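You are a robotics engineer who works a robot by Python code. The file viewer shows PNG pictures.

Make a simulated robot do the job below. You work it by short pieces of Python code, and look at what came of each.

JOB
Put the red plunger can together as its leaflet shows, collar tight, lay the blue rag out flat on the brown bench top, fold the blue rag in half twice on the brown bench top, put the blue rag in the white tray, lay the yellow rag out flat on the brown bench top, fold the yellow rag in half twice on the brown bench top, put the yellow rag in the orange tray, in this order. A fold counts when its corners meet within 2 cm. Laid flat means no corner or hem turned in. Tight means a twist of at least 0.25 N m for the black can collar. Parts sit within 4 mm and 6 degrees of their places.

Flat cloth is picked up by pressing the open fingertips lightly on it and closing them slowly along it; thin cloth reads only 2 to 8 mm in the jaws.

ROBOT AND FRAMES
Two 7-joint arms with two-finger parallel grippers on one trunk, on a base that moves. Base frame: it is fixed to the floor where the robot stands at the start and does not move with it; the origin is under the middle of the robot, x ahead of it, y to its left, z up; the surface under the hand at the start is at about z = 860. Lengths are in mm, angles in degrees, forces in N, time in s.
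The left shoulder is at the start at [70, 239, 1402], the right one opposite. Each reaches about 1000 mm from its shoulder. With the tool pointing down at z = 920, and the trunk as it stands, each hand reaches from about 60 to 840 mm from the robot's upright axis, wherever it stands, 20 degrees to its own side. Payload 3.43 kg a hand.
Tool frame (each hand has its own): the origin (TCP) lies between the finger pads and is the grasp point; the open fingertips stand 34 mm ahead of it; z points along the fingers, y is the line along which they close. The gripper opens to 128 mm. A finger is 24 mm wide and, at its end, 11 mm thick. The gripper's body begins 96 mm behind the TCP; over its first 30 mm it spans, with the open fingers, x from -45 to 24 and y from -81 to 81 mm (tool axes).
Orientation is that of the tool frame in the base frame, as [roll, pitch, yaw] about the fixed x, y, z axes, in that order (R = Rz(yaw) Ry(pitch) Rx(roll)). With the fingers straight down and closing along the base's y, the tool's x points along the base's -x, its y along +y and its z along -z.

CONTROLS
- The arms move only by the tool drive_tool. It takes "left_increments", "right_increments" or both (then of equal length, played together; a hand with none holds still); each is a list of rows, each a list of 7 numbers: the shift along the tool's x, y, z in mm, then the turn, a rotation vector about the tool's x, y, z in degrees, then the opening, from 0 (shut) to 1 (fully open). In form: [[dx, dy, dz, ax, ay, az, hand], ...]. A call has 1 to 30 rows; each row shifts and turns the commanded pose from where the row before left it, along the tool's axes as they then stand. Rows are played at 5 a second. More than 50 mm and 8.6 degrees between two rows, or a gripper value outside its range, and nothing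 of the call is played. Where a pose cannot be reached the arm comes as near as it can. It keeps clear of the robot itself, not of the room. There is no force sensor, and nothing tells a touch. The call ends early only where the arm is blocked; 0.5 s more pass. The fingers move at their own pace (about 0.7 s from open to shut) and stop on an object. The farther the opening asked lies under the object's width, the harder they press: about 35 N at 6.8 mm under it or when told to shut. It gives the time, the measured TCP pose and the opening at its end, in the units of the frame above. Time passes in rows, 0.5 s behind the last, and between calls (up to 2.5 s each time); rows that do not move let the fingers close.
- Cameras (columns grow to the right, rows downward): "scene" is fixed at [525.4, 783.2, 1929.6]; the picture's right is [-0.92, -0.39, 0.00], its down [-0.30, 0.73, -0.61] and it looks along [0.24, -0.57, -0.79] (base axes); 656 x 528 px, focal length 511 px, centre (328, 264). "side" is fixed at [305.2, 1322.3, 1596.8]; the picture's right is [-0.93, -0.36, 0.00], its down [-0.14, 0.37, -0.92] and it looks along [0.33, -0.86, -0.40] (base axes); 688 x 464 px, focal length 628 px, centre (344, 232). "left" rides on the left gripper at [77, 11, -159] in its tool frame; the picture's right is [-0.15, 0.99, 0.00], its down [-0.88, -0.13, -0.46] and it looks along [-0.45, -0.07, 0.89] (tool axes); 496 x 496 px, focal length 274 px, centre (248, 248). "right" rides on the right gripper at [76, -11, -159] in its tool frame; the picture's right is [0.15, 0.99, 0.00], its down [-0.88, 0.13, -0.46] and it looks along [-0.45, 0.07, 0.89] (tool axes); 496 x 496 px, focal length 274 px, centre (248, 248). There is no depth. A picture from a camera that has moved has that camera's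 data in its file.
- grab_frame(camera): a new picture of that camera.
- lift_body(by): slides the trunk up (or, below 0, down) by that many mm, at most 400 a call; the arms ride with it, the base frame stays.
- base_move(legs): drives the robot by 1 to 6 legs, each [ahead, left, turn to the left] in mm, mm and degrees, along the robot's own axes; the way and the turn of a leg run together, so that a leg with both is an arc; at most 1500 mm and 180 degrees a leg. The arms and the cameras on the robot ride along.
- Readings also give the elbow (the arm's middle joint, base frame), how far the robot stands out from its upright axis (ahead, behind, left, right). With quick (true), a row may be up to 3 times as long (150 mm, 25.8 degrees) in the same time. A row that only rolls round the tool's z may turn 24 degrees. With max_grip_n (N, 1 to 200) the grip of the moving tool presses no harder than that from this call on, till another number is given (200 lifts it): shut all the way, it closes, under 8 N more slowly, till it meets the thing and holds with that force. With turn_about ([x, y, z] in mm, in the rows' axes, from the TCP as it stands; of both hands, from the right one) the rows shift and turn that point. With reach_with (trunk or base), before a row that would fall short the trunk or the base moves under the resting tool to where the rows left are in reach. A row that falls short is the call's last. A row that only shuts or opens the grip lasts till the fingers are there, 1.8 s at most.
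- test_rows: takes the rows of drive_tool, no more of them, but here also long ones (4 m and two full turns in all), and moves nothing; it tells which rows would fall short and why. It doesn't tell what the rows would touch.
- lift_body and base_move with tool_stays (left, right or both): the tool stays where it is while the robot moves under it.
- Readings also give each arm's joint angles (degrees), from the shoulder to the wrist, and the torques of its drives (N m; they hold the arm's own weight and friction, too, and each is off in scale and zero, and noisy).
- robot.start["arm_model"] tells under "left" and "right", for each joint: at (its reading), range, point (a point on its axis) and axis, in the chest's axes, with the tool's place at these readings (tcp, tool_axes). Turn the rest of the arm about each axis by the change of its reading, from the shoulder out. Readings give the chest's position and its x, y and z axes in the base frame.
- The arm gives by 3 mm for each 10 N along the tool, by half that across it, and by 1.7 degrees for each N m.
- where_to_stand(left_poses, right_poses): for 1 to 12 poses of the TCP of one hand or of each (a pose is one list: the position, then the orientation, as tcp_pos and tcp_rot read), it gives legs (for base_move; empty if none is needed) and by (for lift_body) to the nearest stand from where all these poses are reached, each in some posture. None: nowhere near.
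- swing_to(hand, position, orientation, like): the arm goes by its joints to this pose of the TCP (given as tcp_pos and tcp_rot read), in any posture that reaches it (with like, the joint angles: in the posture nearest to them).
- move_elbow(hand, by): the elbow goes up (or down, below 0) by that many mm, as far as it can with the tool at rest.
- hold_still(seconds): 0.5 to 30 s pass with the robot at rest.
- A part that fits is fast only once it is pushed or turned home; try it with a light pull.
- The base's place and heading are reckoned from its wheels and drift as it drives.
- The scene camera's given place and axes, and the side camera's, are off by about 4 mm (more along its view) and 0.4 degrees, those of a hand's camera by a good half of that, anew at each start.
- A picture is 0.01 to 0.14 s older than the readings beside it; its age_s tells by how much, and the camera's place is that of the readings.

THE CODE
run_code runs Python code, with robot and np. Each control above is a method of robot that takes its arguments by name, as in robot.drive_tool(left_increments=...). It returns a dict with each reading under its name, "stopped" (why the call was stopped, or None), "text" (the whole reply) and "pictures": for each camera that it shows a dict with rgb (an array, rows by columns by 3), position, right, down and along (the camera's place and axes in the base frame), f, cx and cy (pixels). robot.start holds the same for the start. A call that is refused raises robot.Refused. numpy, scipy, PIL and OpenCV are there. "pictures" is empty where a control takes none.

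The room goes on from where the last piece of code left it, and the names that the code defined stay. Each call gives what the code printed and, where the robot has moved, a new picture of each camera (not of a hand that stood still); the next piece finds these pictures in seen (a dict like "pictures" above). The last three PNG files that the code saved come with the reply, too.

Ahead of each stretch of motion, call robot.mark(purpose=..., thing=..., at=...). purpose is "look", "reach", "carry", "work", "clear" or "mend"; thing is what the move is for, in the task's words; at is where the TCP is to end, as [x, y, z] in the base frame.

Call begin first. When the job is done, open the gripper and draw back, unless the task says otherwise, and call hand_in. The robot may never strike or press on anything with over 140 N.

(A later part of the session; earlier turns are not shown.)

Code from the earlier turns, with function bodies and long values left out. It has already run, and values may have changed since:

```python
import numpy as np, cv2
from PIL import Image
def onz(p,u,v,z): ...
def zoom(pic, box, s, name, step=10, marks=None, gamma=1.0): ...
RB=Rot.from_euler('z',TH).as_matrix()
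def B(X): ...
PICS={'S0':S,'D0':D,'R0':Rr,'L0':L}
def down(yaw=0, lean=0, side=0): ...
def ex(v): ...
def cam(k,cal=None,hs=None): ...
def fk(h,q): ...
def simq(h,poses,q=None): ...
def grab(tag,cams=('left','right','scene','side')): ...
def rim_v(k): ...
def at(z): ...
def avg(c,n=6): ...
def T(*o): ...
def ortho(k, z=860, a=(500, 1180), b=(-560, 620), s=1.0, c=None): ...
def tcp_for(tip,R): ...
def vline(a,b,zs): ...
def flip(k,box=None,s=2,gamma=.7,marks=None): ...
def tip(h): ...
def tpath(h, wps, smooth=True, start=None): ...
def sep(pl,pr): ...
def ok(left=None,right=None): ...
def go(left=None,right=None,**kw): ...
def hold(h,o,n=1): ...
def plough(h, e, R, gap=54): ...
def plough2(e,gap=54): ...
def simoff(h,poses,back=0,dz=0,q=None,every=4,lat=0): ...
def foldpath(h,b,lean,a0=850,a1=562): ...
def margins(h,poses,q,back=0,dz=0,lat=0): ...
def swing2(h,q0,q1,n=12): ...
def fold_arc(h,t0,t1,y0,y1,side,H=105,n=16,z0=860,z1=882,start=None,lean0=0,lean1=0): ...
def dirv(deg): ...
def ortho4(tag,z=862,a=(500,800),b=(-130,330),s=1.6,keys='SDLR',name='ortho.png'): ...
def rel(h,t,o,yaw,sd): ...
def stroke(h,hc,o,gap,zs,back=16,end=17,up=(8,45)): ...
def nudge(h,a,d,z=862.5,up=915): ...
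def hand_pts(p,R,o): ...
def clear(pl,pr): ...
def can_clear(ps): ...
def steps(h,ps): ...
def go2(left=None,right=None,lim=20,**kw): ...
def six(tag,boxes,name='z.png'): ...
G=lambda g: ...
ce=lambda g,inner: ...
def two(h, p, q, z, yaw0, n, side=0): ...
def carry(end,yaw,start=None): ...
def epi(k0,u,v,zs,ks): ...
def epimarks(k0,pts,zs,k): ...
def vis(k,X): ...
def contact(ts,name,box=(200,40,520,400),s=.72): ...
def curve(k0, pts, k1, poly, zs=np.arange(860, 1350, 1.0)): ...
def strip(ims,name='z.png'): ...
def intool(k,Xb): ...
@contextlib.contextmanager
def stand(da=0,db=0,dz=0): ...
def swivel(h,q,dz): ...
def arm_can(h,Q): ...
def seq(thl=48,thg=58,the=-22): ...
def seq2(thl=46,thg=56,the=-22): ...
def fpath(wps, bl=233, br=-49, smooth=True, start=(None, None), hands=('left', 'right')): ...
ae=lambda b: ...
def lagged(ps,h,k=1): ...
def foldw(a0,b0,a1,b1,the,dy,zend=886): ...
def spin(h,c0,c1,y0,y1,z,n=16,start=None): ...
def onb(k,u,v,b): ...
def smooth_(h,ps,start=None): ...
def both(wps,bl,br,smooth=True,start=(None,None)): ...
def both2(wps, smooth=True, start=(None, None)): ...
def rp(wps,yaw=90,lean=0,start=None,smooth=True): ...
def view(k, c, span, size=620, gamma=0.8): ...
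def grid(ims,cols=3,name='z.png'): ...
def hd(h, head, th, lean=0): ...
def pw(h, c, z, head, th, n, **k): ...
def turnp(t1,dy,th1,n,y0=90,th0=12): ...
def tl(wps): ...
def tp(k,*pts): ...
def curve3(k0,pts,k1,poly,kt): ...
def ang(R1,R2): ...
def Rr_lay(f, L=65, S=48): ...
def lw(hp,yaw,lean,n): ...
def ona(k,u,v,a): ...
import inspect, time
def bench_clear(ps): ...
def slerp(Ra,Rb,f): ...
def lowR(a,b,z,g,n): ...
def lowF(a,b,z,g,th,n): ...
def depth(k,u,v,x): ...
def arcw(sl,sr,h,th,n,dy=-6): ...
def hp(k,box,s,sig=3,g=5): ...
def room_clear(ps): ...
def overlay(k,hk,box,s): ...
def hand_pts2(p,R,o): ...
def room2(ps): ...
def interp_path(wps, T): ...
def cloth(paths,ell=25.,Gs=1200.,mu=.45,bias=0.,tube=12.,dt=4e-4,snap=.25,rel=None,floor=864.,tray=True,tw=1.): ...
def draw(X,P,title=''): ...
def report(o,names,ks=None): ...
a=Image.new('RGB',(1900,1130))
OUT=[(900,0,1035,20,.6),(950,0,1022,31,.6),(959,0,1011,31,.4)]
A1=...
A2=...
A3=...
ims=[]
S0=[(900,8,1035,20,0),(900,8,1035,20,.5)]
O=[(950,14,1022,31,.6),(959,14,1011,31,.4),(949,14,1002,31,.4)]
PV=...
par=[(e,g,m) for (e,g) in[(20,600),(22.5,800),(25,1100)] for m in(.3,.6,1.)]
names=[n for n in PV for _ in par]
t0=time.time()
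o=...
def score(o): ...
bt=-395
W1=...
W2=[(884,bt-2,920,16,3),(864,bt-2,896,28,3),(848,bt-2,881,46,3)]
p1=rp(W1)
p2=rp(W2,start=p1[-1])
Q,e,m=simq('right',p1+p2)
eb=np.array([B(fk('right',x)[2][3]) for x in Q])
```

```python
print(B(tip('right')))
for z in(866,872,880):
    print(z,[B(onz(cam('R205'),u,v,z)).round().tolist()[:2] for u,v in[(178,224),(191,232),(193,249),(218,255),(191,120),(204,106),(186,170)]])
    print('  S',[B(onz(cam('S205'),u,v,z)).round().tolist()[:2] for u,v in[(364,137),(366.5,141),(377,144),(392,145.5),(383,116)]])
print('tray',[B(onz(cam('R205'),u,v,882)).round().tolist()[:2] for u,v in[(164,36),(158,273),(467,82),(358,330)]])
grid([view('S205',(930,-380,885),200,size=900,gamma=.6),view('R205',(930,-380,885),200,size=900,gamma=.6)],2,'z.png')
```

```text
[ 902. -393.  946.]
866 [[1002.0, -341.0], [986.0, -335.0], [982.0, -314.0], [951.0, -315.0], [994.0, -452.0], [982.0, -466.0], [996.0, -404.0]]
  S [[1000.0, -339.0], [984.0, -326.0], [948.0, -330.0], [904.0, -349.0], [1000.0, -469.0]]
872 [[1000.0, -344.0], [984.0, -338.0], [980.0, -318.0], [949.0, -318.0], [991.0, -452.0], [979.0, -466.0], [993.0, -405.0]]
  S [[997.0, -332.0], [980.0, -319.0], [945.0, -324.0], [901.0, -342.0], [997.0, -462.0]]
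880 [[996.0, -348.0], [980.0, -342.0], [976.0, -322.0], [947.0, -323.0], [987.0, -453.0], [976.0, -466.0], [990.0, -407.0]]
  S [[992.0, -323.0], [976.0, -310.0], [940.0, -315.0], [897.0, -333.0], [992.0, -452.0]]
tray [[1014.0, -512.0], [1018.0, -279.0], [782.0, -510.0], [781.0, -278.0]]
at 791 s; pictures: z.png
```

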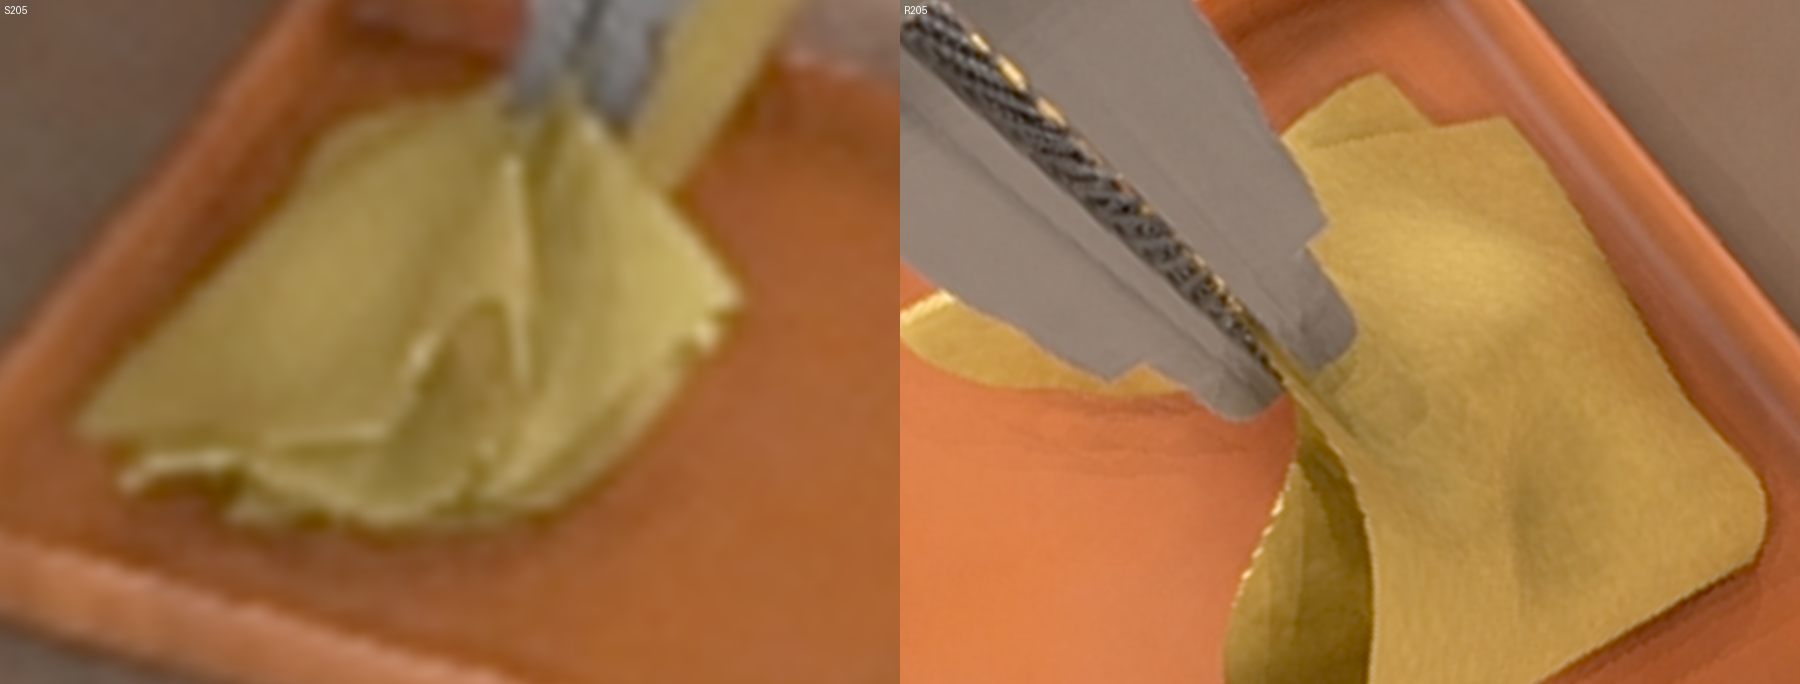

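```python
a=Image.new('RGB',(1900,1150))
a.paste(zoom(PICS['S205'],(358,110,418,152),15,None,gamma=.7),(0,0))
a.paste(hp('S205',(358,110,418,152),15,sig=2,g=6),(950,0))
a.paste(zoom(PICS['L205'],(260,250,330,300),10,None,gamma=.7),(0,640))
a.paste(zoom(PICS['R205'],(165,200,245,270),7,None,gamma=.7),(950,640))
a.save('z.png')
```

```text
at 791 s; pictures: z.png
```

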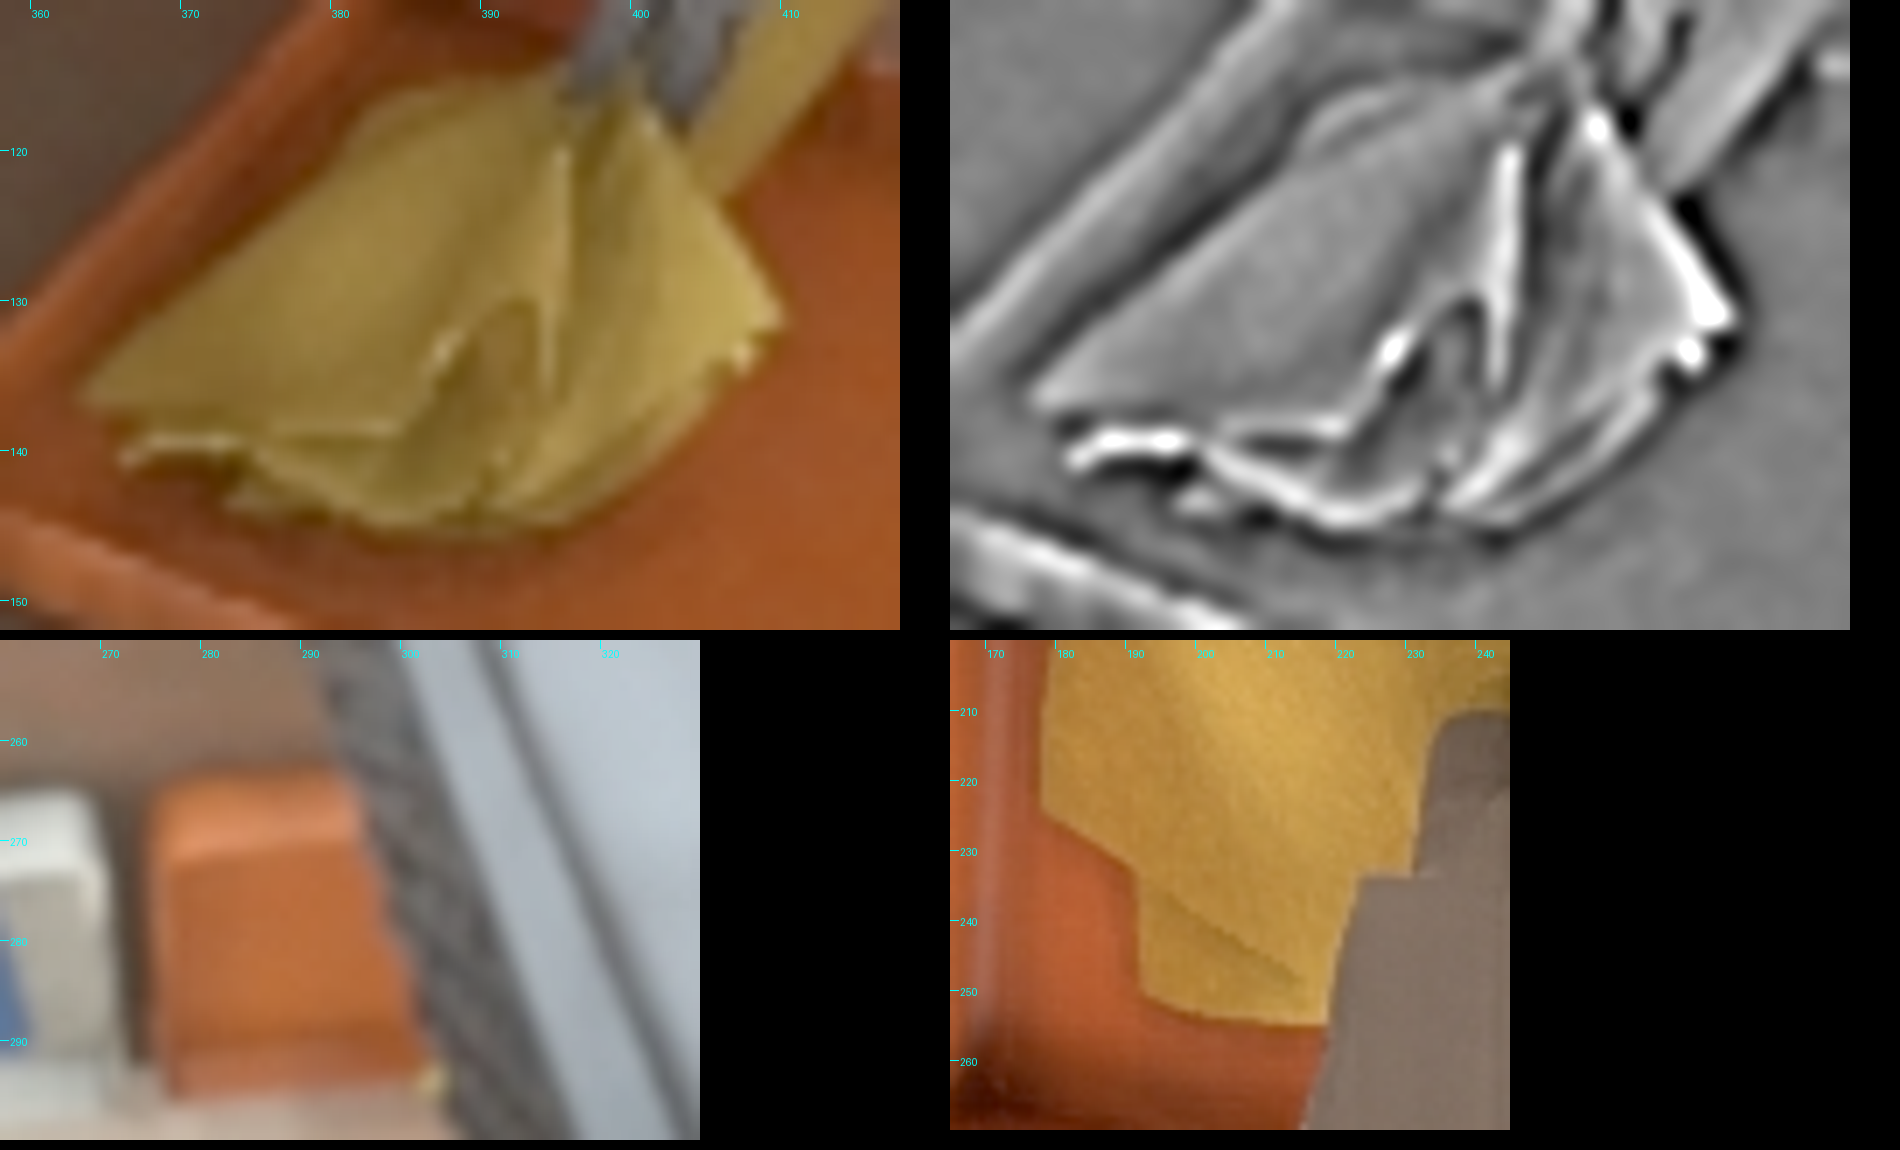

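```python
p=rp([(880,bt-2,921,17,3),(860,bt-2,901,27,3)])
print(room2(p))
r=go2(None,p)
grab(206)
six(206,[('S',(350,90,450,180)),('D',(340,130,430,220)),('R',(110,60,360,320))])
```

```text
([55, 68, 82, 97, 115, 134, 143], 38)
clear 620 can 105 [(np.float64(11.7), np.float64(3.3))]
t 793.1 stopped None
  left [791.3, 180.7, 1107.0] bench [ 750.6  308.8 1107. ] [-179.8, 34.5, 81.0] gap 50.0 q [44.8, 34.7, -44.2, 100.2, 79.2, -83.3, -42.1] elb [ 500.  657. 1216.]
  right [769.9, -530.6, 931.4] bench [ 846.9 -396.3  931.4] [-153.0, 0.1, -99.3] gap 3.4 q [48.8, 55.0, -69.8, 60.4, 74.6, -39.2, -85.1] elb [ 429. -381. 1285.]
  err right [2.4 0.7 0.1] [0.1 0.  0.2] tq [21.65, 19.27, 8.17, 1.28, -0.06, 0.84, -0.07]
at 793 s; pictures: scene, right, side, z.png
```

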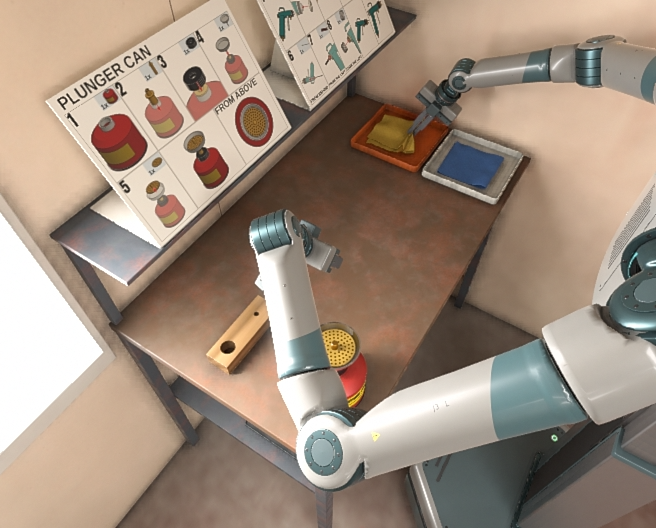

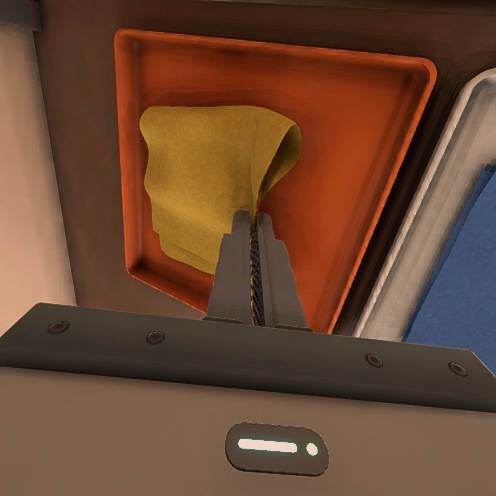

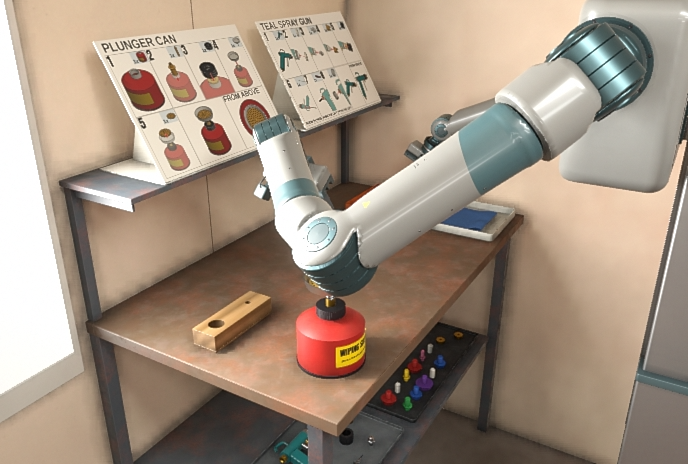

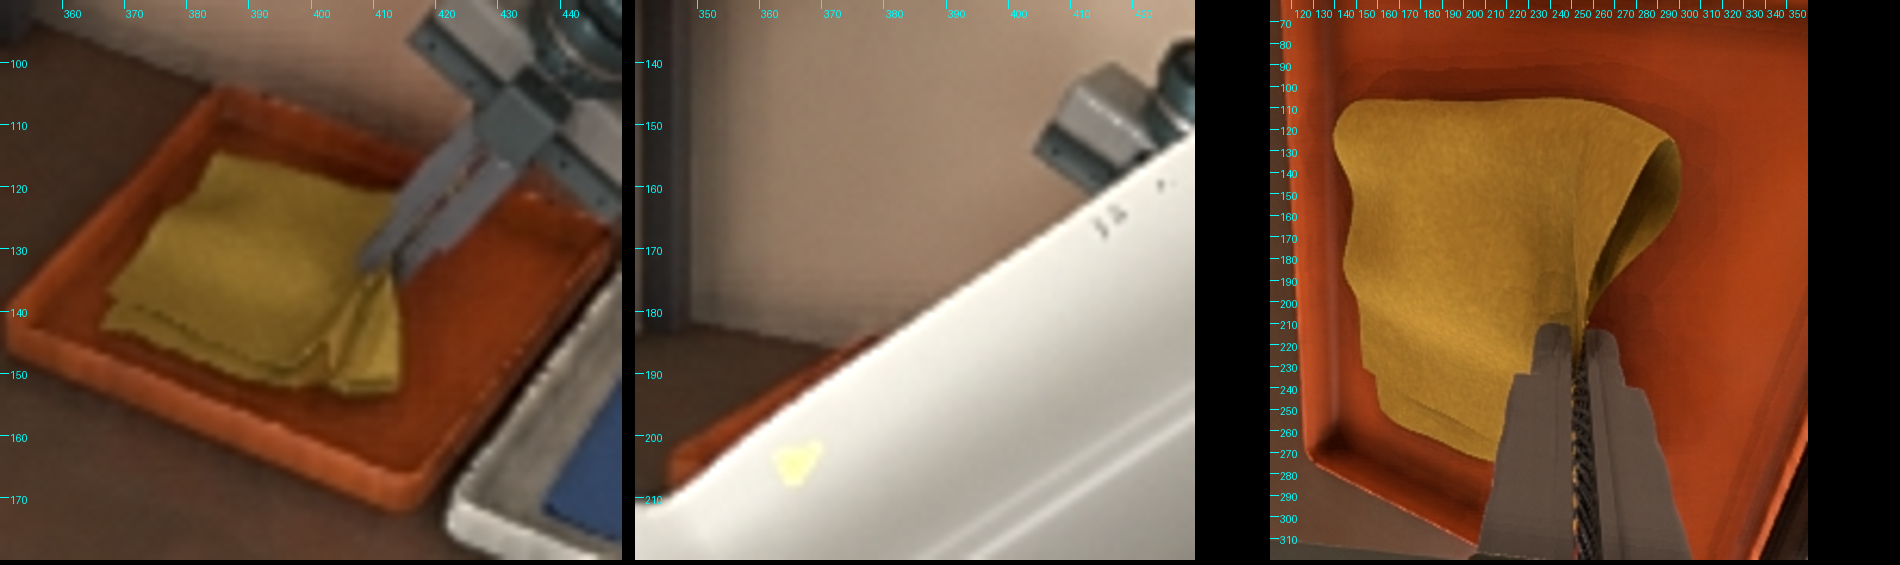

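```python
print(B(tip('right')))
for z in(866,870,875):
    print(z,[B(onz(cam('R206'),u,v,z)).round().tolist()[:2] for u,v in[(153,230),(160,235),(162,249),(210,274),(140,120),(150,106),(240,105),(144,183)]])
    print('  S',[B(onz(cam('S206'),u,v,z)).round().tolist()[:2] for u,v in[(367,137),(366,142.5),(390,151),(403,152.5),(414,152.5),(384.5,114.5),(412,121)]])
a=Image.new('RGB',(1900,760))
a.paste(zoom(PICS['S206'],(360,110,420,160),15,None,gamma=.7),(0,0))
a.paste(zoom(PICS['R206'],(135,195,230,280),8.8,None,gamma=.7),(950,0))
a.save('z.png')
```

```text
[ 860. -397.  901.]
866 [[993.0, -339.0], [983.0, -336.0], [980.0, -320.0], [914.0, -314.0], [1008.0, -449.0], [995.0, -463.0], [903.0, -476.0], [1005.0, -389.0]]
  S [[992.0, -344.0], [981.0, -318.0], [896.0, -322.0], [858.0, -337.0], [829.0, -355.0], [1000.0, -479.0], [905.0, -496.0]]
870 [[989.0, -341.0], [979.0, -339.0], [976.0, -322.0], [912.0, -317.0], [1004.0, -450.0], [991.0, -463.0], [901.0, -476.0], [1001.0, -391.0]]
  S [[990.0, -340.0], [979.0, -314.0], [895.0, -318.0], [856.0, -333.0], [827.0, -351.0], [998.0, -474.0], [903.0, -491.0]]
875 [[984.0, -345.0], [975.0, -342.0], [972.0, -326.0], [909.0, -321.0], [999.0, -450.0], [986.0, -463.0], [898.0, -476.0], [996.0, -393.0]]
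  S [[987.0, -334.0], [976.0, -308.0], [892.0, -312.0], [854.0, -327.0], [825.0, -345.0], [995.0, -468.0], [900.0, -485.0]]
at 793 s; pictures: z.png
```

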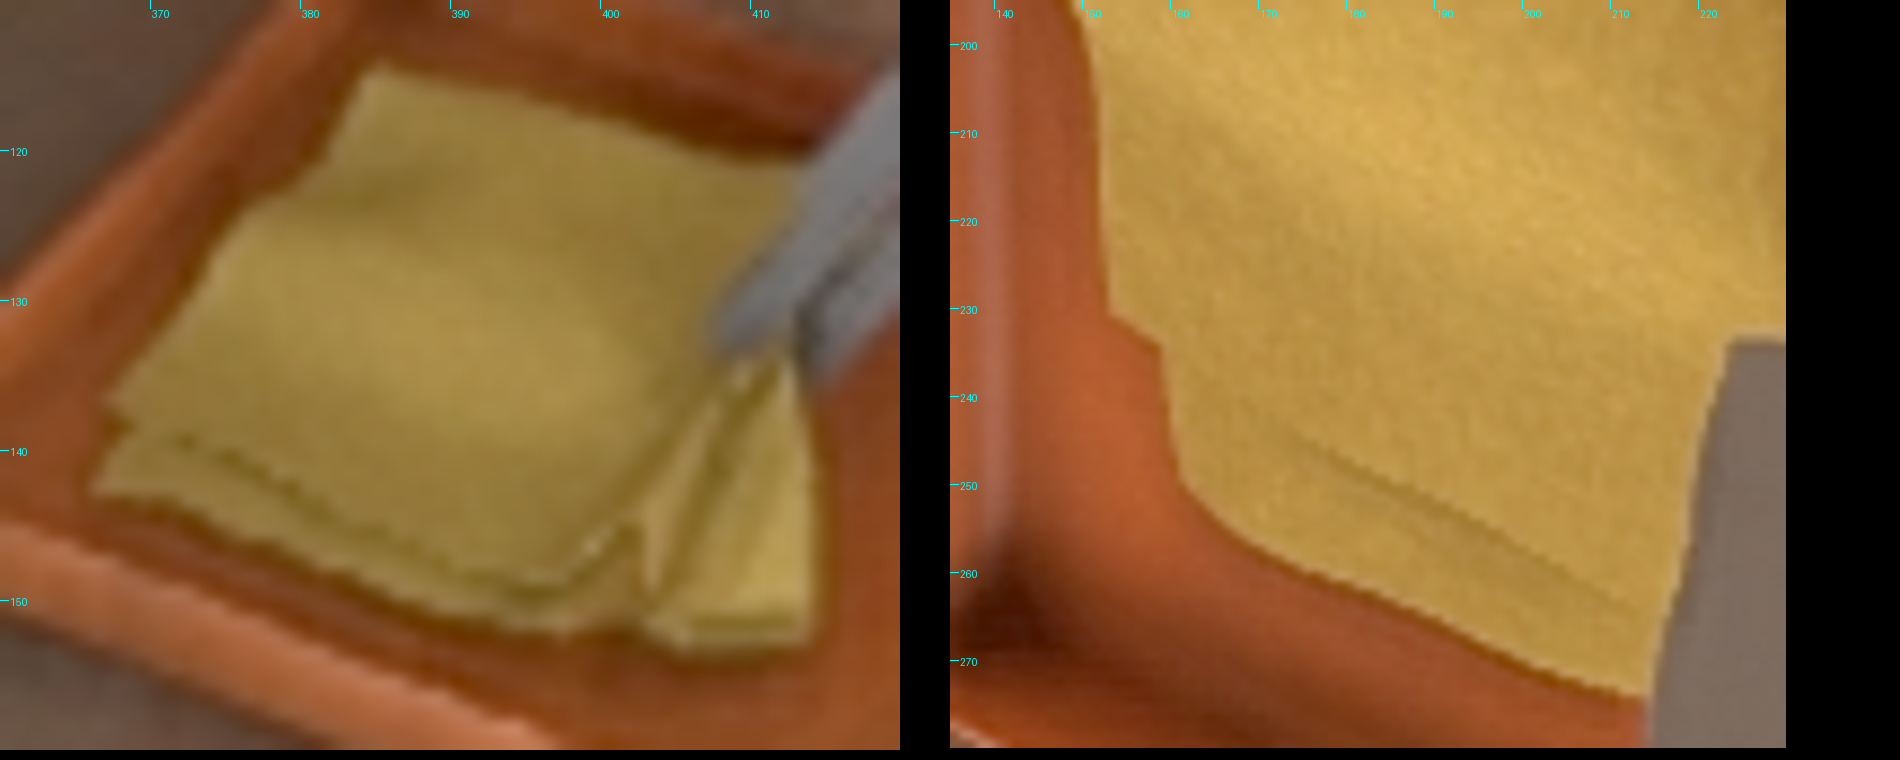

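```python
p=rp([(848,bt-2,888,38,2),(839,bt-2,880,46,2)])
Q,e,m=simq('right',p);eb=np.array([B(fk('right',x)[2][3]) for x in Q]);print(round(e,1),m,eb[:,1].round())
# lowest hand points against the tray rims
P=hand_pts2(*p[-1])@RB
for lo,hi in((770,795),(700,770),(560,700)):
    k=(P[:,0]>lo)&(P[:,0]<hi);print(lo,hi,P[k,2].min().round() if k.any() else None)
r=go2(None,p)
grab(207)
six(207,[('S',(350,90,450,180)),('L',(250,240,340,320)),('R',(80,60,340,320))])
```

```text
0.1 [98. 79. 77. 60. 91. 80. 89.] [-389. -397. -401. -402. -401.]
770 795 903.0
700 770 928.0
560 700 919.0
clear 620 can 105 [(np.float64(12.0), np.float64(5.5))]
t 794.7 stopped None
  left [790.9, 180.6, 1107.2] bench [ 750.2  308.7 1107.2] [-179.9, 34.5, 81.0] gap 50.0 q [44.8, 34.7, -44.2, 100.1, 79.2, -83.3, -42.1] elb [ 500.  657. 1216.]
  right [739.7, -525.0, 903.1] bench [ 816.2 -395.7  903.1] [-134.2, 0.0, -99.2] gap 3.4 q [31.5, 58.7, -61.1, 68.6, 50.4, -13.7, -64.8] elb [ 360. -399. 1253.]
  err right [ 1.7  1.3 -0.5] [-0.   0.2  0.3] tq [16.8, 24.09, 8.49, 1.96, -0.22, 1.19, -0.05]
at 795 s; pictures: scene, right, side, z.png
```

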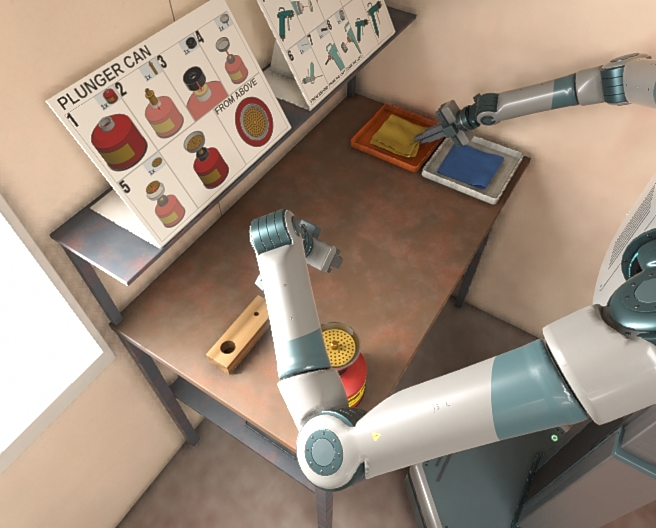

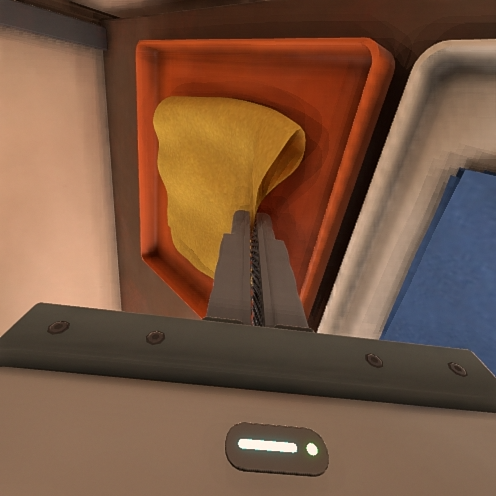

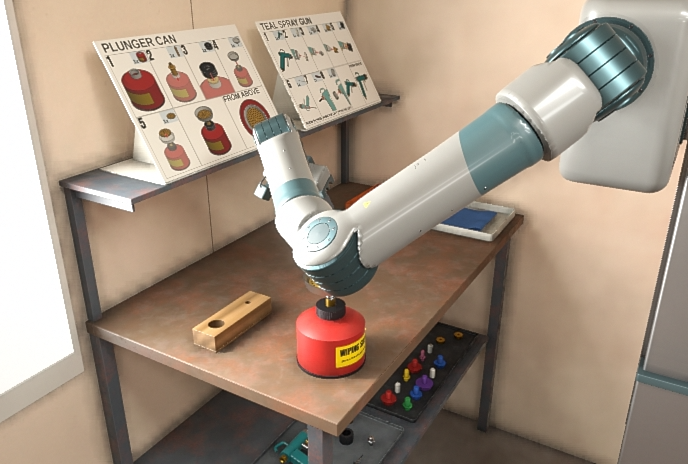

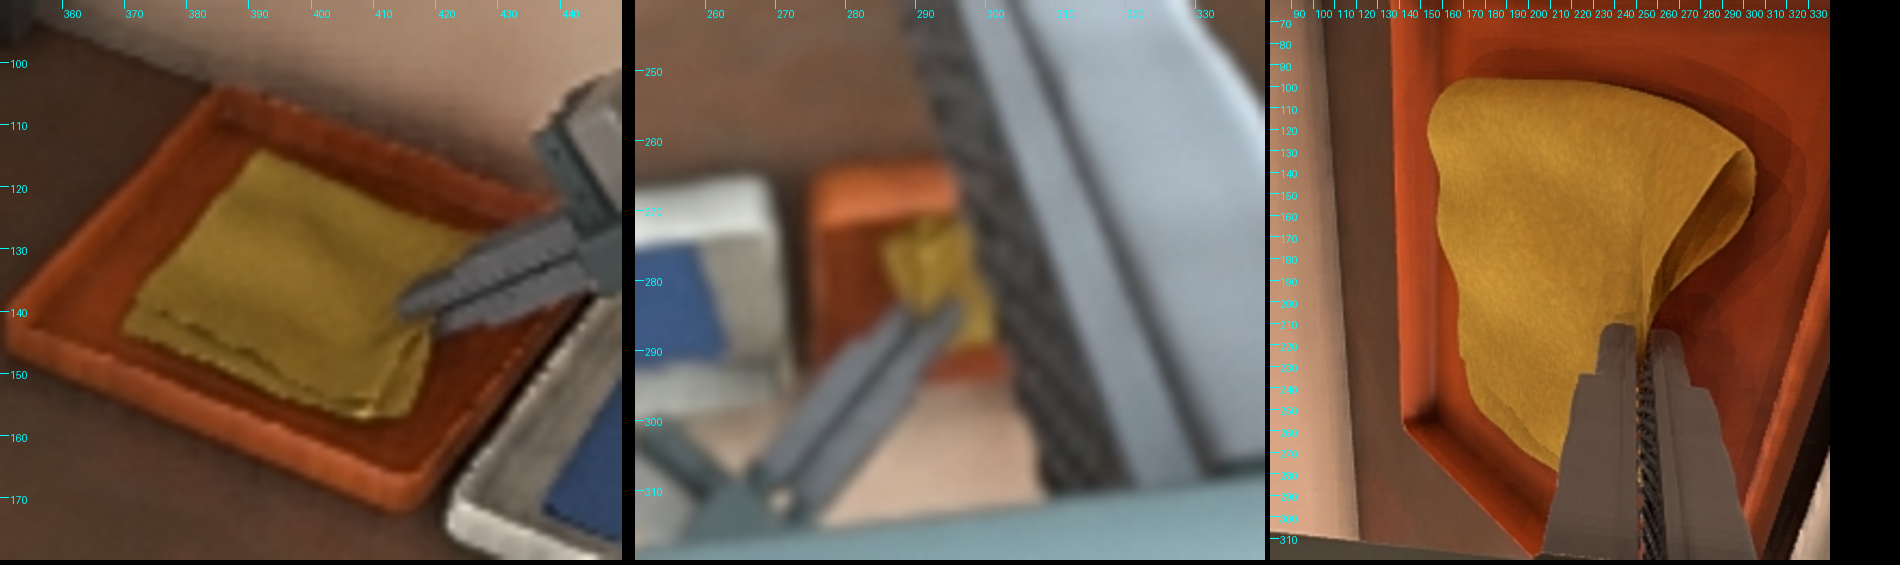

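```python
print(B(tip('right')))
for z in(866,870,875,885):
    print(z,[B(onz(cam('R207'),u,v,z)).round().tolist()[:2] for u,v in[(168,225),(171,228),(174,245),(212,279),(153,120),(168,97),(296,129),(305,145)]])
    print('  S',[B(onz(cam('S207'),u,v,z)).round().tolist()[:2] for u,v in[(372,137),(370,143),(404,157),(409,156.5),(415.5,156),(418.5,146),(391.5,114),(426,127)]])
a=Image.new('RGB',(1900,1300))
a.paste(zoom(PICS['S207'],(385,128,425,163),22,None,gamma=.7),(0,0))
a.paste(hp('S207',(385,128,425,163),22,sig=2,g=6),(950,0))
a.paste(zoom(PICS['L207'],(275,264,305,292),18,None,gamma=.7),(0,780))
a.paste(zoom(PICS['R207'],(150,200,230,285),6,None,gamma=.7),(950,780))
a.save('z.png')
```

```text
[ 839. -397.  880.]
866 [[982.0, -337.0], [976.0, -336.0], [968.0, -317.0], [893.0, -312.0], [1018.0, -447.0], [987.0, -472.0], [828.0, -467.0], [818.0, -460.0]]
  S [[978.0, -353.0], [969.0, -323.0], [846.0, -320.0], [834.0, -330.0], [818.0, -343.0], [830.0, -391.0], [981.0, -494.0], [851.0, -492.0]]
870 [[976.0, -341.0], [969.0, -340.0], [961.0, -321.0], [889.0, -317.0], [1010.0, -448.0], [980.0, -472.0], [825.0, -468.0], [816.0, -460.0]]
  S [[976.0, -348.0], [967.0, -319.0], [844.0, -315.0], [832.0, -326.0], [816.0, -338.0], [829.0, -387.0], [979.0, -489.0], [850.0, -487.0]]
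875 [[967.0, -345.0], [960.0, -344.0], [953.0, -326.0], [883.0, -322.0], [1000.0, -449.0], [971.0, -472.0], [821.0, -468.0], [812.0, -460.0]]
  S [[973.0, -342.0], [964.0, -313.0], [842.0, -310.0], [830.0, -320.0], [814.0, -333.0], [827.0, -381.0], [976.0, -483.0], [848.0, -480.0]]
885 [[950.0, -354.0], [944.0, -353.0], [937.0, -336.0], [871.0, -332.0], [981.0, -451.0], [954.0, -472.0], [814.0, -468.0], [806.0, -461.0]]
  S [[968.0, -331.0], [959.0, -302.0], [838.0, -299.0], [826.0, -309.0], [810.0, -321.0], [823.0, -369.0], [970.0, -470.0], [843.0, -468.0]]
at 795 s; pictures: z.png
```

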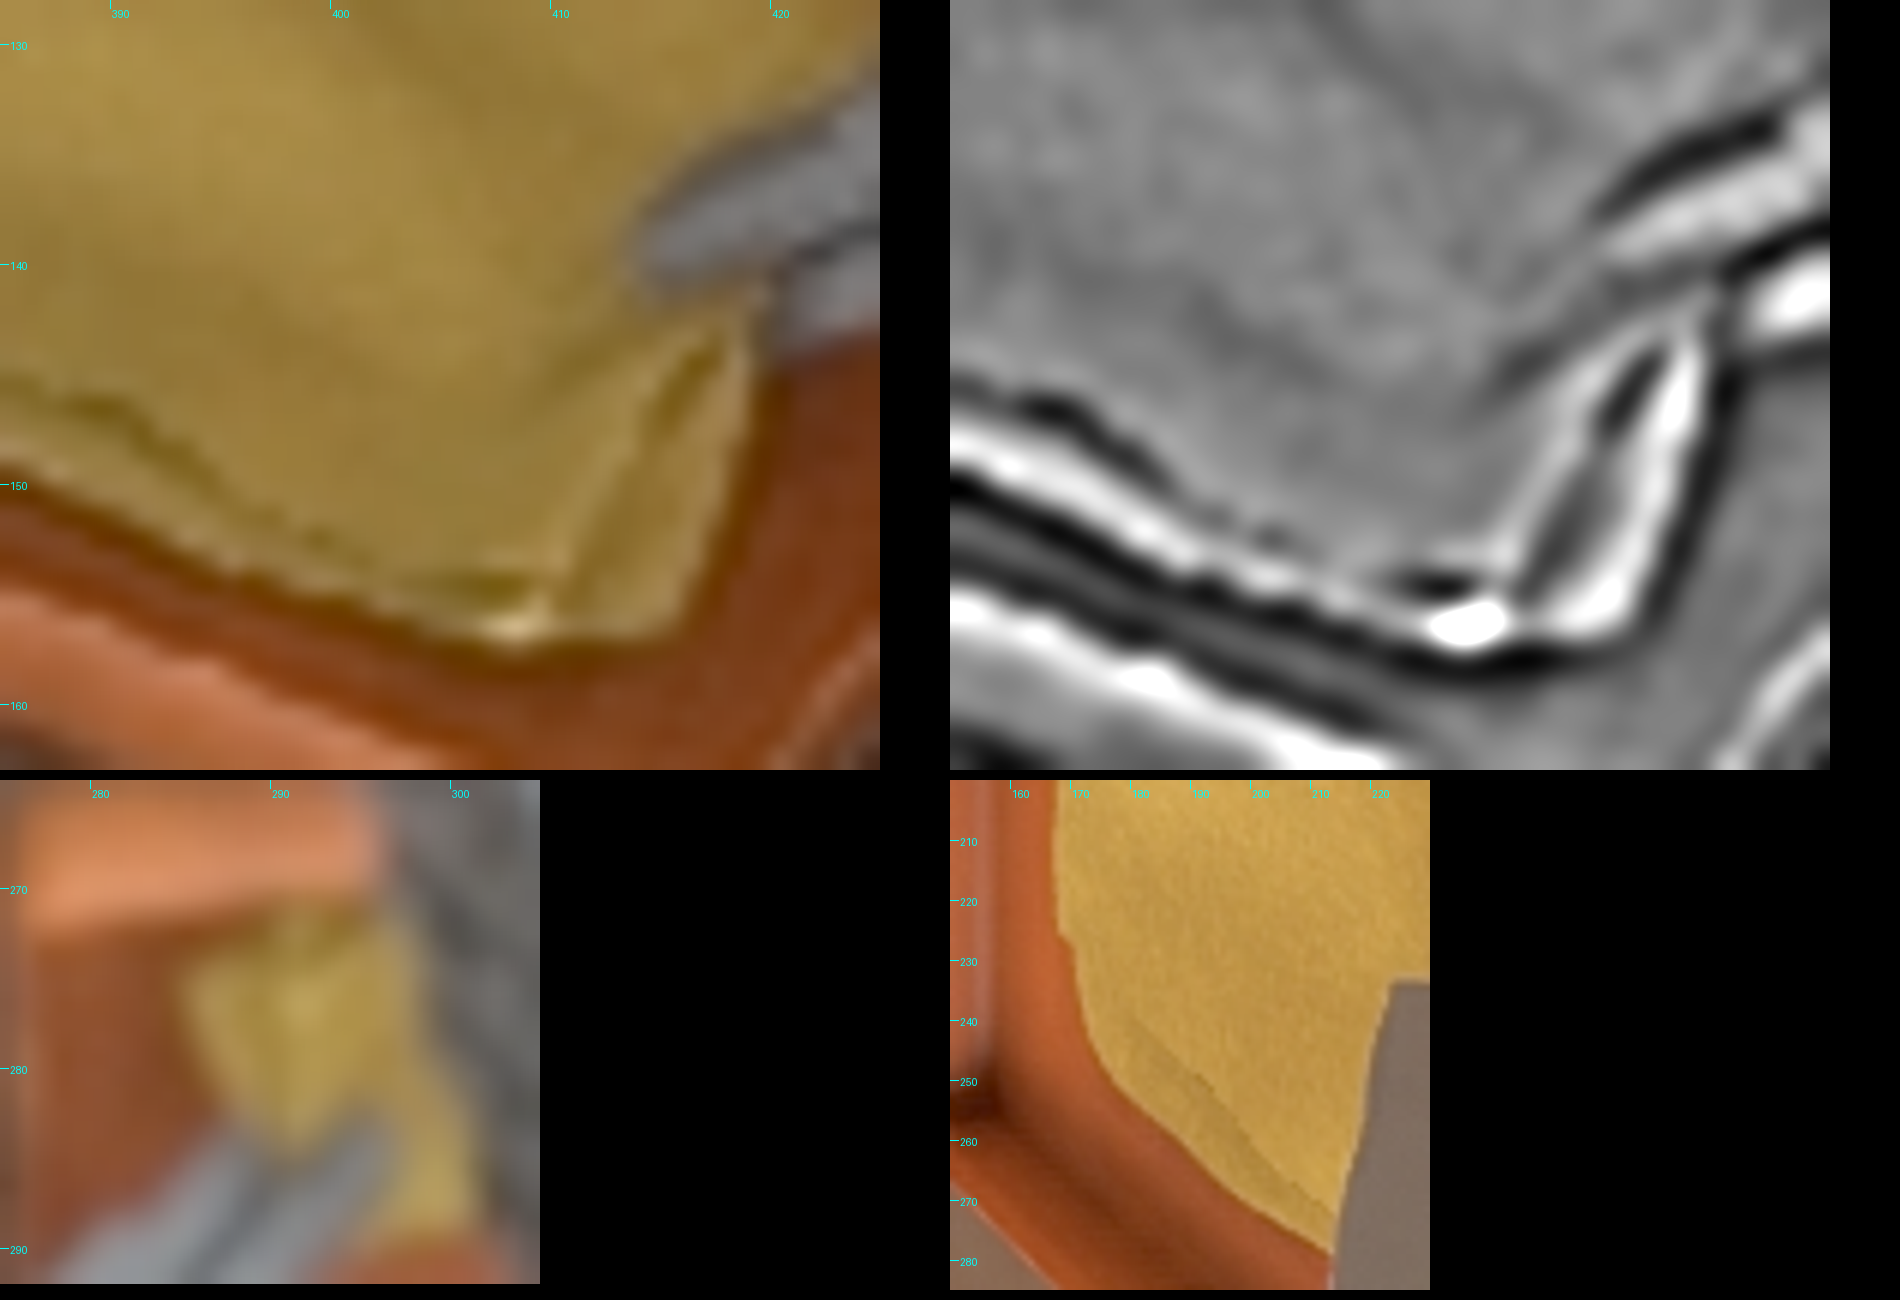

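```python
_,p=fpath([('l',836,878,20,46,2),('l',828,878,30,45,1),('l',809,886,32,40,4),('l',803,904,32,35,2)],0,bt-2)
def rimclear(ps):
    out=[]
    for pp,R,o in ps:
        g=o*64;P=np.array([(x,s*(g+t),z) for z in np.linspace(-96,34,66) for x in(-12,12) for s in(1,-1) for t in(0,11 if z>12 else 17)])@R.T+pp;P=P@RB
        d=np.hypot(np.maximum(np.maximum(762-P[:,0],P[:,0]-791),0),np.maximum(P[:,2]-882,0));out.append(round(float(d.min()),1))
    return out
print(rimclear(p))
Q,e,m=simq('right',p);eb=np.array([B(fk('right',x)[2][3]) for x in Q]);print(round(e,1),m,eb[:,1].round())
assert min(rimclear(p))>3 and eb[:,1].min()>-435
robot.mark(purpose='clear',thing='yellow rag',at=[float(x) for x in p[-1][0]])
r=go2(None,p)
grab(208)
six(208,[('S',(350,90,450,180)),('L',(250,240,340,320)),('R',(80,60,340,320))])
```

```text
[11.5, 9.8, 6.4, 5.5, 4.1, 5.9, 6.4, 7.2, 11.9, 16.0]
0.2 [ 98.  81.  81.  66. 102.  86. 102.] [-401. -401. -403. -406. -409. -412. -414. -417. -420. -421.]
clear 620 can 105 [(np.float64(9.5), np.float64(2.5))]
t 797.5 stopped None
  left [791.0, 180.6, 1107.1] bench [ 750.3  308.7 1107.1] [-179.9, 34.5, 81.0] gap 50.0 q [44.8, 34.7, -44.2, 100.1, 79.2, -83.3, -42.1] elb [ 500.  657. 1216.]
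  right [721.6, -522.6, 941.0] bench [ 798.  -396.3  941. ] [-145.2, -0.1, -99.3] gap 32.1 q [39.1, 64.0, -66.1, 76.4, 61.0, -29.2, -69.3] elb [ 364. -419. 1296.]
  err right [ 1.4  0.7 -0. ] [-0.1  0.2  0.2] tq [18.26, 22.39, 8.93, 1.79, -0.32, 0.83, -0.01]
at 797 s; pictures: scene, right, side, z.png
```

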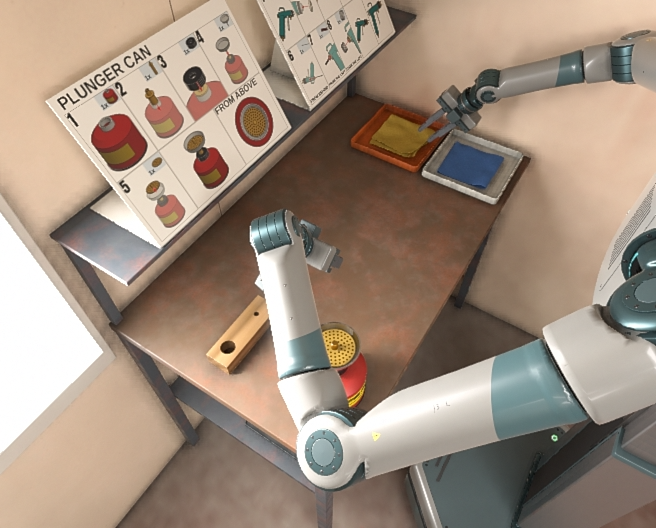

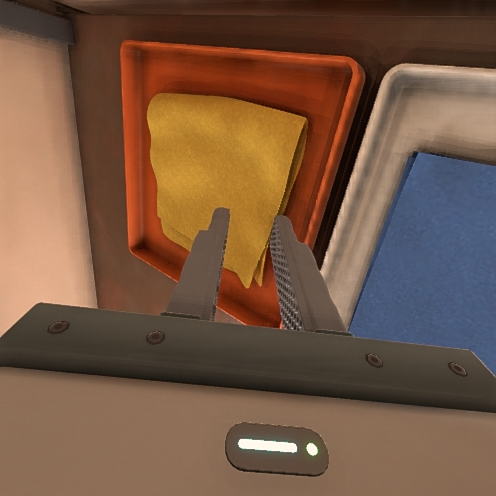

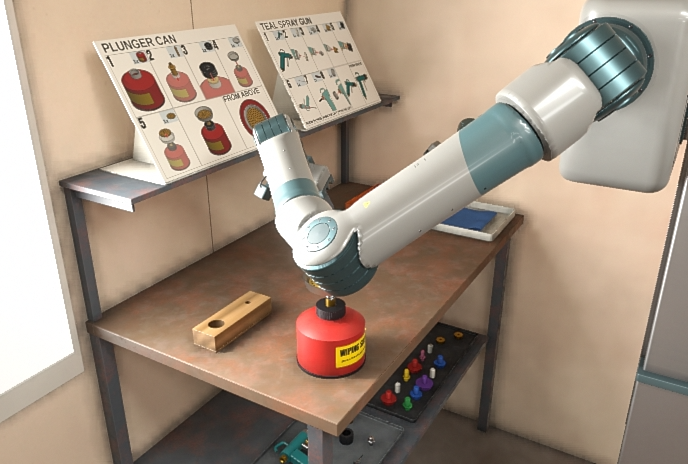

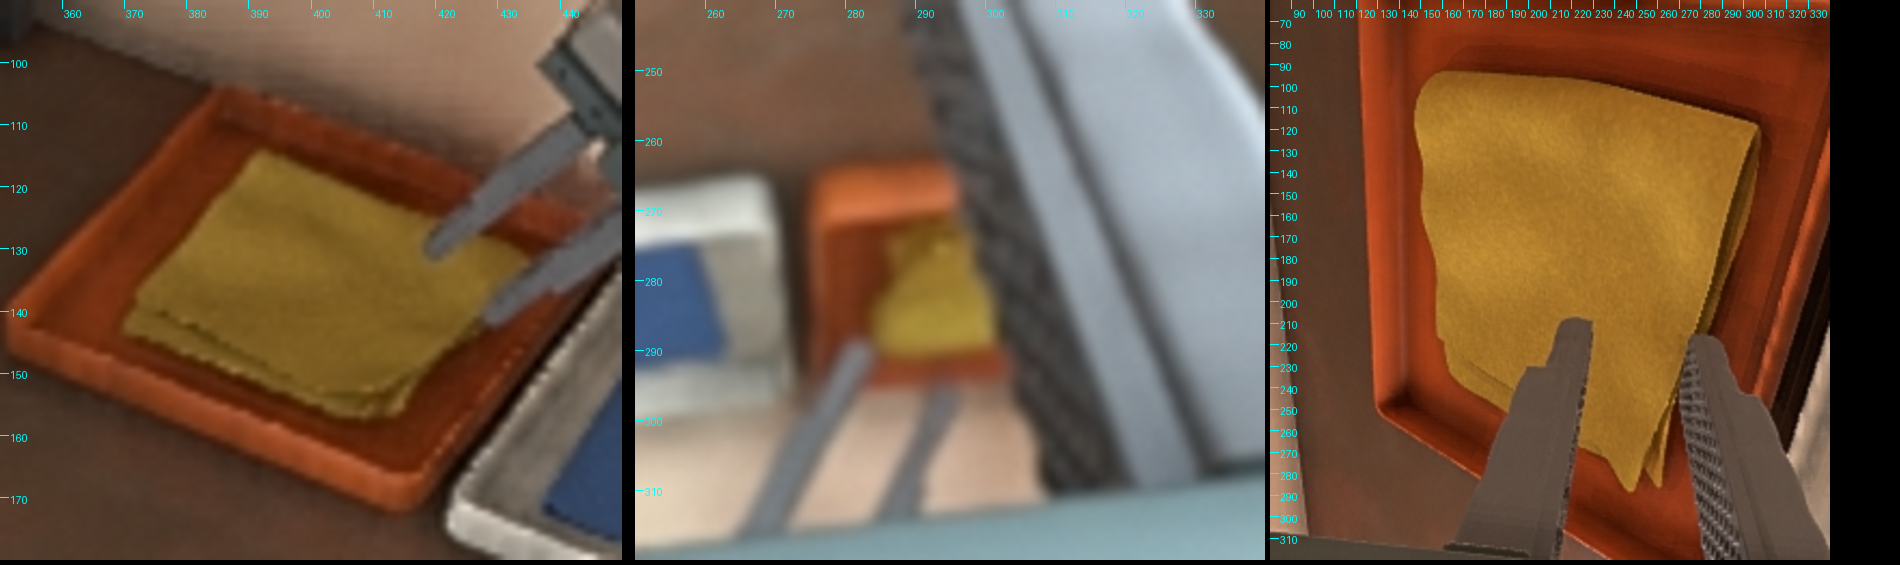

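```python
p=tpath('right',[dict(t=(880,-365,950),R=down(45,16,16),n=7,o=G(50)),dict(t=(935,-330,915),R=down(0,16,0),n=7,o=G(64))])
Q,e,m=simq('right',p);eb=np.array([B(fk('right',x)[2][3]) for x in Q]);print(round(e,1),m,eb[:,1].round(),Q[-1].round())
print(room2(p),steps('right',p))
p_=tpath('right',[dict(t=(965,-330,866),R=down(0,16,0),n=3)],start=p[-1]);Q2,e2,m2=simq('right',p_,Q[-1]);print(e2,m2,Q2[-1].round(),room2(p_))
assert min(room2(p)[0])>12 and e<1 and eb[:,1].min()>-435
robot.mark(purpose='reach',thing='free corners of the yellow rag',at=[float(x) for x in p[-1][0]])
r=go2(None,p)
grab(209)
six(209,[('S',(350,90,450,180)),('R',(150,120,340,300)),('R',(200,150,290,240))])
```

```text
0.2 [106.  56.  82.  30.  98.  55. 105.] [-419. -414. -407. -400. -393. -384. -375. -365. -353. -341. -328. -313.
 -296. -277. -266.] [ 58.  33. -56.  32.  65. -60.  -7.]
([188, 169, 151, 133, 116, 100, 86, 76, 72, 69, 68, 60, 50, 40, 35], 40) (np.float64(12.6), np.float64(7.0))
127.53178537401475 [104.  44.  91.   1.  87.  57. 146.] [ 66.  21. -55.   3.  77. -44. -26.] ([32, 27, 22, 20], 142)
clear 532 can 105 [(np.float64(12.6), np.float64(7.0))]
t 801.2 stopped None
  left [790.9, 181.1, 1107.1] bench [ 750.2  309.2 1107.1] [-179.9, 34.5, 81.0] gap 50.0 q [44.8, 34.8, -44.2, 100.4, 79.2, -83.3, -42.0] elb [ 498.  655. 1215.]
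  right [861.3, -476.3, 947.9] bench [ 928.1 -327.6  947.9] [-179.8, 15.9, 170.5] gap 64.2 q [57.6, 34.3, -56.1, 34.2, 65.0, -59.9, -5.6] elb [ 540. -268. 1275.]
  err right [2.5 2.4 0.2] [-0.19  0.1  -0.05] tq [28.36, 10.48, 4.43, 2.83, -0.09, 0.59, -0.1]
at 801 s; pictures: scene, right, side, z.png
```

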